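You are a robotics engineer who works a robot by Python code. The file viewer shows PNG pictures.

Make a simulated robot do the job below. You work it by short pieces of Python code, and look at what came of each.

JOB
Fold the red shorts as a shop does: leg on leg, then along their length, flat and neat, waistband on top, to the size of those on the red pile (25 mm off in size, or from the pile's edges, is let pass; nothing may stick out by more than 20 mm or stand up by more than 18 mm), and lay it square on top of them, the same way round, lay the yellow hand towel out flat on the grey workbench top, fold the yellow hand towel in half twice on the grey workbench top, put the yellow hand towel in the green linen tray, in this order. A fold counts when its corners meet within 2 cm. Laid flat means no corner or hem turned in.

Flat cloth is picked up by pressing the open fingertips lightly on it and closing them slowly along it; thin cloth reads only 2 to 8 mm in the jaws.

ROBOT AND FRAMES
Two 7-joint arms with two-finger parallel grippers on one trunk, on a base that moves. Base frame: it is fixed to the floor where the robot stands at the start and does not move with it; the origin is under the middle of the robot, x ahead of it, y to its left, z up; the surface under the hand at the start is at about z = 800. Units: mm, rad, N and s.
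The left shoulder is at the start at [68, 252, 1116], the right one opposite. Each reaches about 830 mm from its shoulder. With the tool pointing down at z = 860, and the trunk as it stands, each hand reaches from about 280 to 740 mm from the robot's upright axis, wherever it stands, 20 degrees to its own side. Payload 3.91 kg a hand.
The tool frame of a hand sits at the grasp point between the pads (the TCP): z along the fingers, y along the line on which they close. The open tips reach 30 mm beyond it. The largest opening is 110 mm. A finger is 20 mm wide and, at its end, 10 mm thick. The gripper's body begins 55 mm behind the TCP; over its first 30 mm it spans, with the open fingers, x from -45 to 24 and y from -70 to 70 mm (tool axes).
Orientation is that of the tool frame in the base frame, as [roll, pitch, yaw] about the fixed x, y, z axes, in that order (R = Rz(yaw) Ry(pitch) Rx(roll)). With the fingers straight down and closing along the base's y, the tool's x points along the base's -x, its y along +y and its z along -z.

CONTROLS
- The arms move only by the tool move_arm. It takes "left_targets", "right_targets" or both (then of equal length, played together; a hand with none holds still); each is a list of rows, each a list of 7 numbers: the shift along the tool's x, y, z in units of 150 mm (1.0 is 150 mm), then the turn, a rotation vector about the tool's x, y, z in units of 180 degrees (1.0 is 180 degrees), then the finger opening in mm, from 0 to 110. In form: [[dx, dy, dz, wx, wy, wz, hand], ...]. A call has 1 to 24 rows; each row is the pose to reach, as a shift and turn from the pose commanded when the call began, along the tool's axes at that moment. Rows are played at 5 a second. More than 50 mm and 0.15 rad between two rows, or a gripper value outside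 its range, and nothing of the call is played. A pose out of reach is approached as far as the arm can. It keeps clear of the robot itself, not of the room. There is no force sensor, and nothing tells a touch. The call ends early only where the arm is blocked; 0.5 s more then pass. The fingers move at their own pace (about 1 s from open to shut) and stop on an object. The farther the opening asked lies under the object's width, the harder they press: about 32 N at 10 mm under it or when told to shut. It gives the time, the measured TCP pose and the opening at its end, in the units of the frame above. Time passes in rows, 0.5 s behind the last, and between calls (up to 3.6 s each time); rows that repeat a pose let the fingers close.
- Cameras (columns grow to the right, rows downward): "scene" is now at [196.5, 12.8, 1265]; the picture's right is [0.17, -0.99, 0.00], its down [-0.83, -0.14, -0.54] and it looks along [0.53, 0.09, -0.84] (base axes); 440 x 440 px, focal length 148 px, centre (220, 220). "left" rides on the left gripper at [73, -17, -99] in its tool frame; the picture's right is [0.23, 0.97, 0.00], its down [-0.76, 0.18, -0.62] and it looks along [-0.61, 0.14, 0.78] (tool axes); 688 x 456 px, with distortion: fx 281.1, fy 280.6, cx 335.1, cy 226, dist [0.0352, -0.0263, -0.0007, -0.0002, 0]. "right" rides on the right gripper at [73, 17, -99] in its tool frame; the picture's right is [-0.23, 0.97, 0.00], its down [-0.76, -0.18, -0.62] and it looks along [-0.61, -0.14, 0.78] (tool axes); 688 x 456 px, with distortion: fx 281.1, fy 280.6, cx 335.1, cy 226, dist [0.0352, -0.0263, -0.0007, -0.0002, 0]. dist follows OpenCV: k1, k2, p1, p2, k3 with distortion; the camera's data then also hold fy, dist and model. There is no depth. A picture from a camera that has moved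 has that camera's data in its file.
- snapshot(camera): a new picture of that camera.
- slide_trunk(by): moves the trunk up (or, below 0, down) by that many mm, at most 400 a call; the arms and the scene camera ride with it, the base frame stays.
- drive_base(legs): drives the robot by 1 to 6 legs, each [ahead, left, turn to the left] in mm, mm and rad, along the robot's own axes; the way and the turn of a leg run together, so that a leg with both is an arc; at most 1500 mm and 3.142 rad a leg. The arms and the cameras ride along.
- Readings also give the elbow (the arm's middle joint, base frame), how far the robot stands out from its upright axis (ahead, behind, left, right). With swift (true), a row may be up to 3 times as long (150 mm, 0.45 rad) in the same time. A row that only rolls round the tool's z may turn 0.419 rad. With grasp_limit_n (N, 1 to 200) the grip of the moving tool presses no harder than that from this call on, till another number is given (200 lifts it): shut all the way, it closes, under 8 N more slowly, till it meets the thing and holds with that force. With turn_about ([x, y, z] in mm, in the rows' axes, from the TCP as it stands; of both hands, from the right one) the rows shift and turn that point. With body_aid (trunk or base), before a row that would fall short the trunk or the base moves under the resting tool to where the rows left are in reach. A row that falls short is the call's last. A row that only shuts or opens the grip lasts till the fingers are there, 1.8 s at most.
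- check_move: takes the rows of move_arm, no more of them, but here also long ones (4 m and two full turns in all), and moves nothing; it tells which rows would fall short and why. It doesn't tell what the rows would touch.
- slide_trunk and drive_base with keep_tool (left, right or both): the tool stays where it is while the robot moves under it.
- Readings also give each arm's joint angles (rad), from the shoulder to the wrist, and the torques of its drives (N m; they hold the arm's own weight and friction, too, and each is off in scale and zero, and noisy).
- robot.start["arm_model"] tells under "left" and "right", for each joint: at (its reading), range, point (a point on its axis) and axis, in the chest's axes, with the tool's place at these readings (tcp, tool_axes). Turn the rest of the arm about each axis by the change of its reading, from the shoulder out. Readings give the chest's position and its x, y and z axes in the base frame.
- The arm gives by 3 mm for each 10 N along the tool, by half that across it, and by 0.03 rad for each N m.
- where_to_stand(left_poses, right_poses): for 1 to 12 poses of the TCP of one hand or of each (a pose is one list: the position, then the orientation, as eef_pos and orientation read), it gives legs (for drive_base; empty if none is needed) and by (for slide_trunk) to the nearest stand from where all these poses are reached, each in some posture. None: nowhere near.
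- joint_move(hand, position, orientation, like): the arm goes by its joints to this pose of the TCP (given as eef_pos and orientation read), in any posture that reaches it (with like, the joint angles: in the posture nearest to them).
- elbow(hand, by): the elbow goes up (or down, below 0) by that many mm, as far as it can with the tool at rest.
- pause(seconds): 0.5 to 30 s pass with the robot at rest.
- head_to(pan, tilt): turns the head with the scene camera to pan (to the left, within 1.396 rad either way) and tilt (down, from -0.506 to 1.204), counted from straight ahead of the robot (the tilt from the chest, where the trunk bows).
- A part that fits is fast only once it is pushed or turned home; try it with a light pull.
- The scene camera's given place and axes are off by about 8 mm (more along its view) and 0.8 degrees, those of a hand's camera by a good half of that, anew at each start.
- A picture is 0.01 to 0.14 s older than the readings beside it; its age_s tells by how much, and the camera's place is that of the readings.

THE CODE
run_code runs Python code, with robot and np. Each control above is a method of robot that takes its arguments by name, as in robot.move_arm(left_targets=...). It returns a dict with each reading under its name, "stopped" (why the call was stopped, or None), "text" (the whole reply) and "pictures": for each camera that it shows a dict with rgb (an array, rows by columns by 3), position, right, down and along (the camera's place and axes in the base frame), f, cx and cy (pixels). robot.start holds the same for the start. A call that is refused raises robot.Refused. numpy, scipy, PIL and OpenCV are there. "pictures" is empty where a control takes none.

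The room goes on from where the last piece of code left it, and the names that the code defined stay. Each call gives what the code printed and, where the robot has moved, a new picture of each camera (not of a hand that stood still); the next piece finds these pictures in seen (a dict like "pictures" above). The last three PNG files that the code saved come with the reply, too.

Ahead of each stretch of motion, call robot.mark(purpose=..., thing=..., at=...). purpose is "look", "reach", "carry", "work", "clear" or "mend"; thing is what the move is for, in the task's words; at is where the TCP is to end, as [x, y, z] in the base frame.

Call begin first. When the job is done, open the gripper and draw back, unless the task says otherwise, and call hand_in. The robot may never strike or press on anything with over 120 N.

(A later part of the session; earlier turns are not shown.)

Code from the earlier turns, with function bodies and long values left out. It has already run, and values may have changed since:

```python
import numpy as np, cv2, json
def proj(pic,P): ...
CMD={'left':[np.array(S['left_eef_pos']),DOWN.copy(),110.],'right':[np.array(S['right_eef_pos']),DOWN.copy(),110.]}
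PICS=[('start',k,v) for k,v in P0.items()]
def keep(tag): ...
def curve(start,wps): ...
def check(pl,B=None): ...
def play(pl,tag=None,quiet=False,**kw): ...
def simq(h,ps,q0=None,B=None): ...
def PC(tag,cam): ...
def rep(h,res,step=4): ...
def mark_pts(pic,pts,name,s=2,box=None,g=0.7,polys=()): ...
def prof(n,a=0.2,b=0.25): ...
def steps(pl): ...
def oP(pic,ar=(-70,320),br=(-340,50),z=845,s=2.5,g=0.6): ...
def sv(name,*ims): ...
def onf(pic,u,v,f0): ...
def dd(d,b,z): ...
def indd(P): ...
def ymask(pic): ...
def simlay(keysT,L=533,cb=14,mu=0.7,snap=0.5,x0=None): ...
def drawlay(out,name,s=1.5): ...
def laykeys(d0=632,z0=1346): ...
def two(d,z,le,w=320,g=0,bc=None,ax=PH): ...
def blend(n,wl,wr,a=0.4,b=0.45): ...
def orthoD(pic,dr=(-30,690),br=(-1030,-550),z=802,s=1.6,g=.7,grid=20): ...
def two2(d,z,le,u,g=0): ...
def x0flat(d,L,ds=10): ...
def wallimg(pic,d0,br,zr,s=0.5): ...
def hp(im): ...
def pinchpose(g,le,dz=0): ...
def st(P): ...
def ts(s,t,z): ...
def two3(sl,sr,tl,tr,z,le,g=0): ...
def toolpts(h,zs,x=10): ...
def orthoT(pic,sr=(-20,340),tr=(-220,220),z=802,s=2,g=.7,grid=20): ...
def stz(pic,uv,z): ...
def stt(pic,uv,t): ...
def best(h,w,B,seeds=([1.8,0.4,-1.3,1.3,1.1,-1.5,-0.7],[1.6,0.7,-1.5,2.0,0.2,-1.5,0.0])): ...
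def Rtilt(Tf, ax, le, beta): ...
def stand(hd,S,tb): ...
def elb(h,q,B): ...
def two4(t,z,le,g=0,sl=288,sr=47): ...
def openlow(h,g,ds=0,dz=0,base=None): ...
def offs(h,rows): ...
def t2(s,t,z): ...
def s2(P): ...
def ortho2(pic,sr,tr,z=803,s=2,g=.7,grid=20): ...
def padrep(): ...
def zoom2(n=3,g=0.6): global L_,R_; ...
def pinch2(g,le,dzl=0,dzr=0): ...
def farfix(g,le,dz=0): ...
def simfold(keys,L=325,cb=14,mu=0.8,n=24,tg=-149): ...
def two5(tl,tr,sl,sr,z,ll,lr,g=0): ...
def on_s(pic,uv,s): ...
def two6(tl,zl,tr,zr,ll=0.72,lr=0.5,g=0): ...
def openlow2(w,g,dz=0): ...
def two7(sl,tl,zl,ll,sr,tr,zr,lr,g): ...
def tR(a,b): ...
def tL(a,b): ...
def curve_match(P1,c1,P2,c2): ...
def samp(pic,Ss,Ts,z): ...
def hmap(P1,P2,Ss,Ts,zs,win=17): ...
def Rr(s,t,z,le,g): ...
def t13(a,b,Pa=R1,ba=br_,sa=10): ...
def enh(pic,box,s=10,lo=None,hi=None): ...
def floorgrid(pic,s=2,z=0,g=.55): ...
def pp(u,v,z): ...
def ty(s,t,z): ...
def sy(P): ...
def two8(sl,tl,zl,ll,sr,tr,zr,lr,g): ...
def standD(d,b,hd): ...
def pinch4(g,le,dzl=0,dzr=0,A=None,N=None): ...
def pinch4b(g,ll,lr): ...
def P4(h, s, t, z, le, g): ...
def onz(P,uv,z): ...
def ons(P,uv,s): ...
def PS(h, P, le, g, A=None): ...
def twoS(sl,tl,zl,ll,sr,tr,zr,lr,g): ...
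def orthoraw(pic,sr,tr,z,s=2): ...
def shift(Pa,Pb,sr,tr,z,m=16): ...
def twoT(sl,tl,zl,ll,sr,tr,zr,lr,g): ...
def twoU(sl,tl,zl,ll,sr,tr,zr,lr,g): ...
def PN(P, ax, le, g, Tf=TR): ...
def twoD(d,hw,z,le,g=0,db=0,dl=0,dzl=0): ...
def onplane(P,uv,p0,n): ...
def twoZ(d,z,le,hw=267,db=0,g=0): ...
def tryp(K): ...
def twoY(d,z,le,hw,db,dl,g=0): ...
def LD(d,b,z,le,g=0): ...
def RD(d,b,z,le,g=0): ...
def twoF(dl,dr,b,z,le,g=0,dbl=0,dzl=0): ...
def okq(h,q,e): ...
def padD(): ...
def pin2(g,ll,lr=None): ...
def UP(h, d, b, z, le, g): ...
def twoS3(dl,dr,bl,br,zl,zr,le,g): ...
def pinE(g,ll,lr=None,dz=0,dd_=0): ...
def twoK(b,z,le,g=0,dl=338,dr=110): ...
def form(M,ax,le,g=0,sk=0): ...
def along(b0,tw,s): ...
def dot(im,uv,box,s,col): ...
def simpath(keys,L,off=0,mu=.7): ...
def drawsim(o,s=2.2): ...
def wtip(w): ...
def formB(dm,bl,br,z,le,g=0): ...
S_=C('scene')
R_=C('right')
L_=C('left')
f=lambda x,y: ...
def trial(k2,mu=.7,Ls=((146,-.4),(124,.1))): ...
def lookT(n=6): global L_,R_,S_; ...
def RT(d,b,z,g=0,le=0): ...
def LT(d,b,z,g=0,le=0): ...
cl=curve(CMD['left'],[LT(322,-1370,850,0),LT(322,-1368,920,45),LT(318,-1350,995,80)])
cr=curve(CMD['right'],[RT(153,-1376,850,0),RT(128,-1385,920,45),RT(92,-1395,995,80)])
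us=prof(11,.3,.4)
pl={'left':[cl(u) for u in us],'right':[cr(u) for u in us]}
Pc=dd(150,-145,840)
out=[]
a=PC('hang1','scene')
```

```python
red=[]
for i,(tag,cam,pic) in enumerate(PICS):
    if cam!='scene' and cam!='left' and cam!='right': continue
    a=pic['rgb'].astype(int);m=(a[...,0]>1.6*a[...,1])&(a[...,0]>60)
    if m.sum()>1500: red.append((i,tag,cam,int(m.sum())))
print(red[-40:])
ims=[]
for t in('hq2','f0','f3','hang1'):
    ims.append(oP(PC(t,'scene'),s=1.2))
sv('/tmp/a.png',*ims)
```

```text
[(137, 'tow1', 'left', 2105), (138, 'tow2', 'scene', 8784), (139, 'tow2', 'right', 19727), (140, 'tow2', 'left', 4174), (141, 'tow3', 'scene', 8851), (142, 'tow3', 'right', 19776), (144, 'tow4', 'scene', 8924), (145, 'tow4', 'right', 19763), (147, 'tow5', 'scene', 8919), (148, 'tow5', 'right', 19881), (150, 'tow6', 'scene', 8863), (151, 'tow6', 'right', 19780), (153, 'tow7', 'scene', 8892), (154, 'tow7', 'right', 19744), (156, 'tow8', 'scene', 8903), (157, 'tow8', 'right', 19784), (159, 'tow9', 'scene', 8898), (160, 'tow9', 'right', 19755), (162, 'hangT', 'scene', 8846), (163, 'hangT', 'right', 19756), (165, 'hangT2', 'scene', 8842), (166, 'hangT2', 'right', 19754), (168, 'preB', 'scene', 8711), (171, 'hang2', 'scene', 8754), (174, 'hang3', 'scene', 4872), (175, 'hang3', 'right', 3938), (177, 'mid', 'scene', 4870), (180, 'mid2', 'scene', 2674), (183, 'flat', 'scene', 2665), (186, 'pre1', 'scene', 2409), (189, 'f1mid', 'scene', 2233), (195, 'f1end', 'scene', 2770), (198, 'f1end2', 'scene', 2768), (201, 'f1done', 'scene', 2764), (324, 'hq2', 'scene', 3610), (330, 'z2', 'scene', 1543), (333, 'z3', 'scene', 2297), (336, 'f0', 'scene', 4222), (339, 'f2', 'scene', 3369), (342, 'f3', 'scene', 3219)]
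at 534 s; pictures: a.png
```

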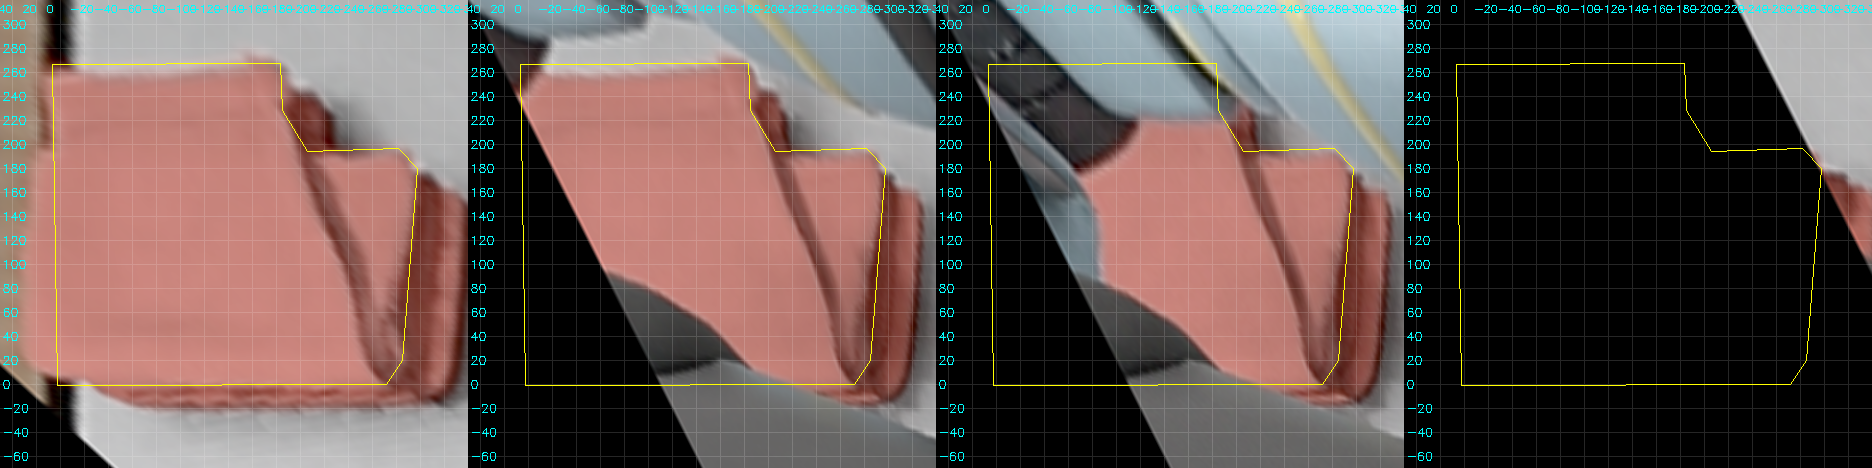

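```python
sv('/tmp/a.png',*[oP(PC(t,'scene'),s=1.6,z=z) for t,z in(('tow2',850),('hang2',850),('hq2',850))])
```

```text
at 534 s; pictures: a.png
```

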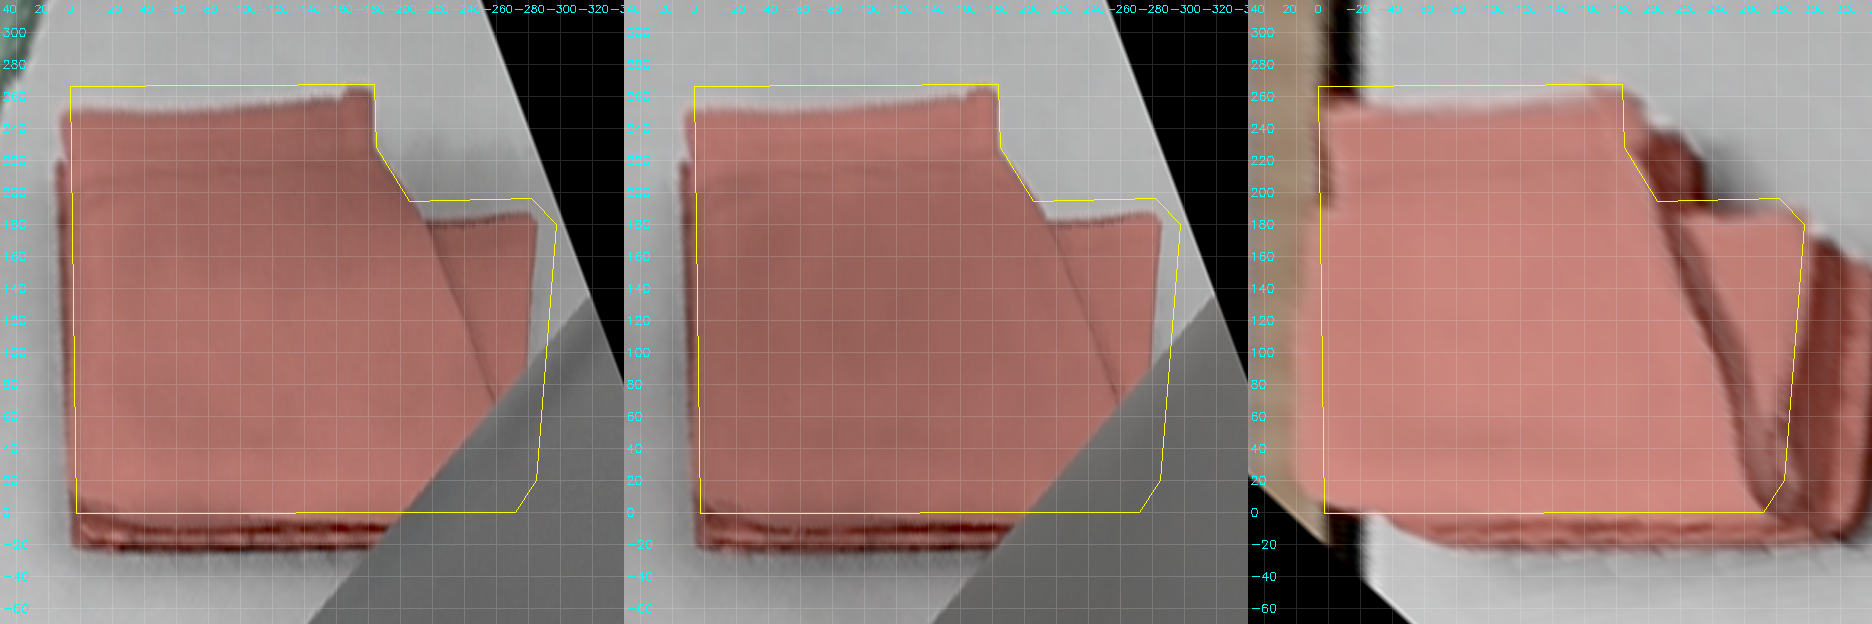

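Request:
hand_in()

```text
Handed in.
```

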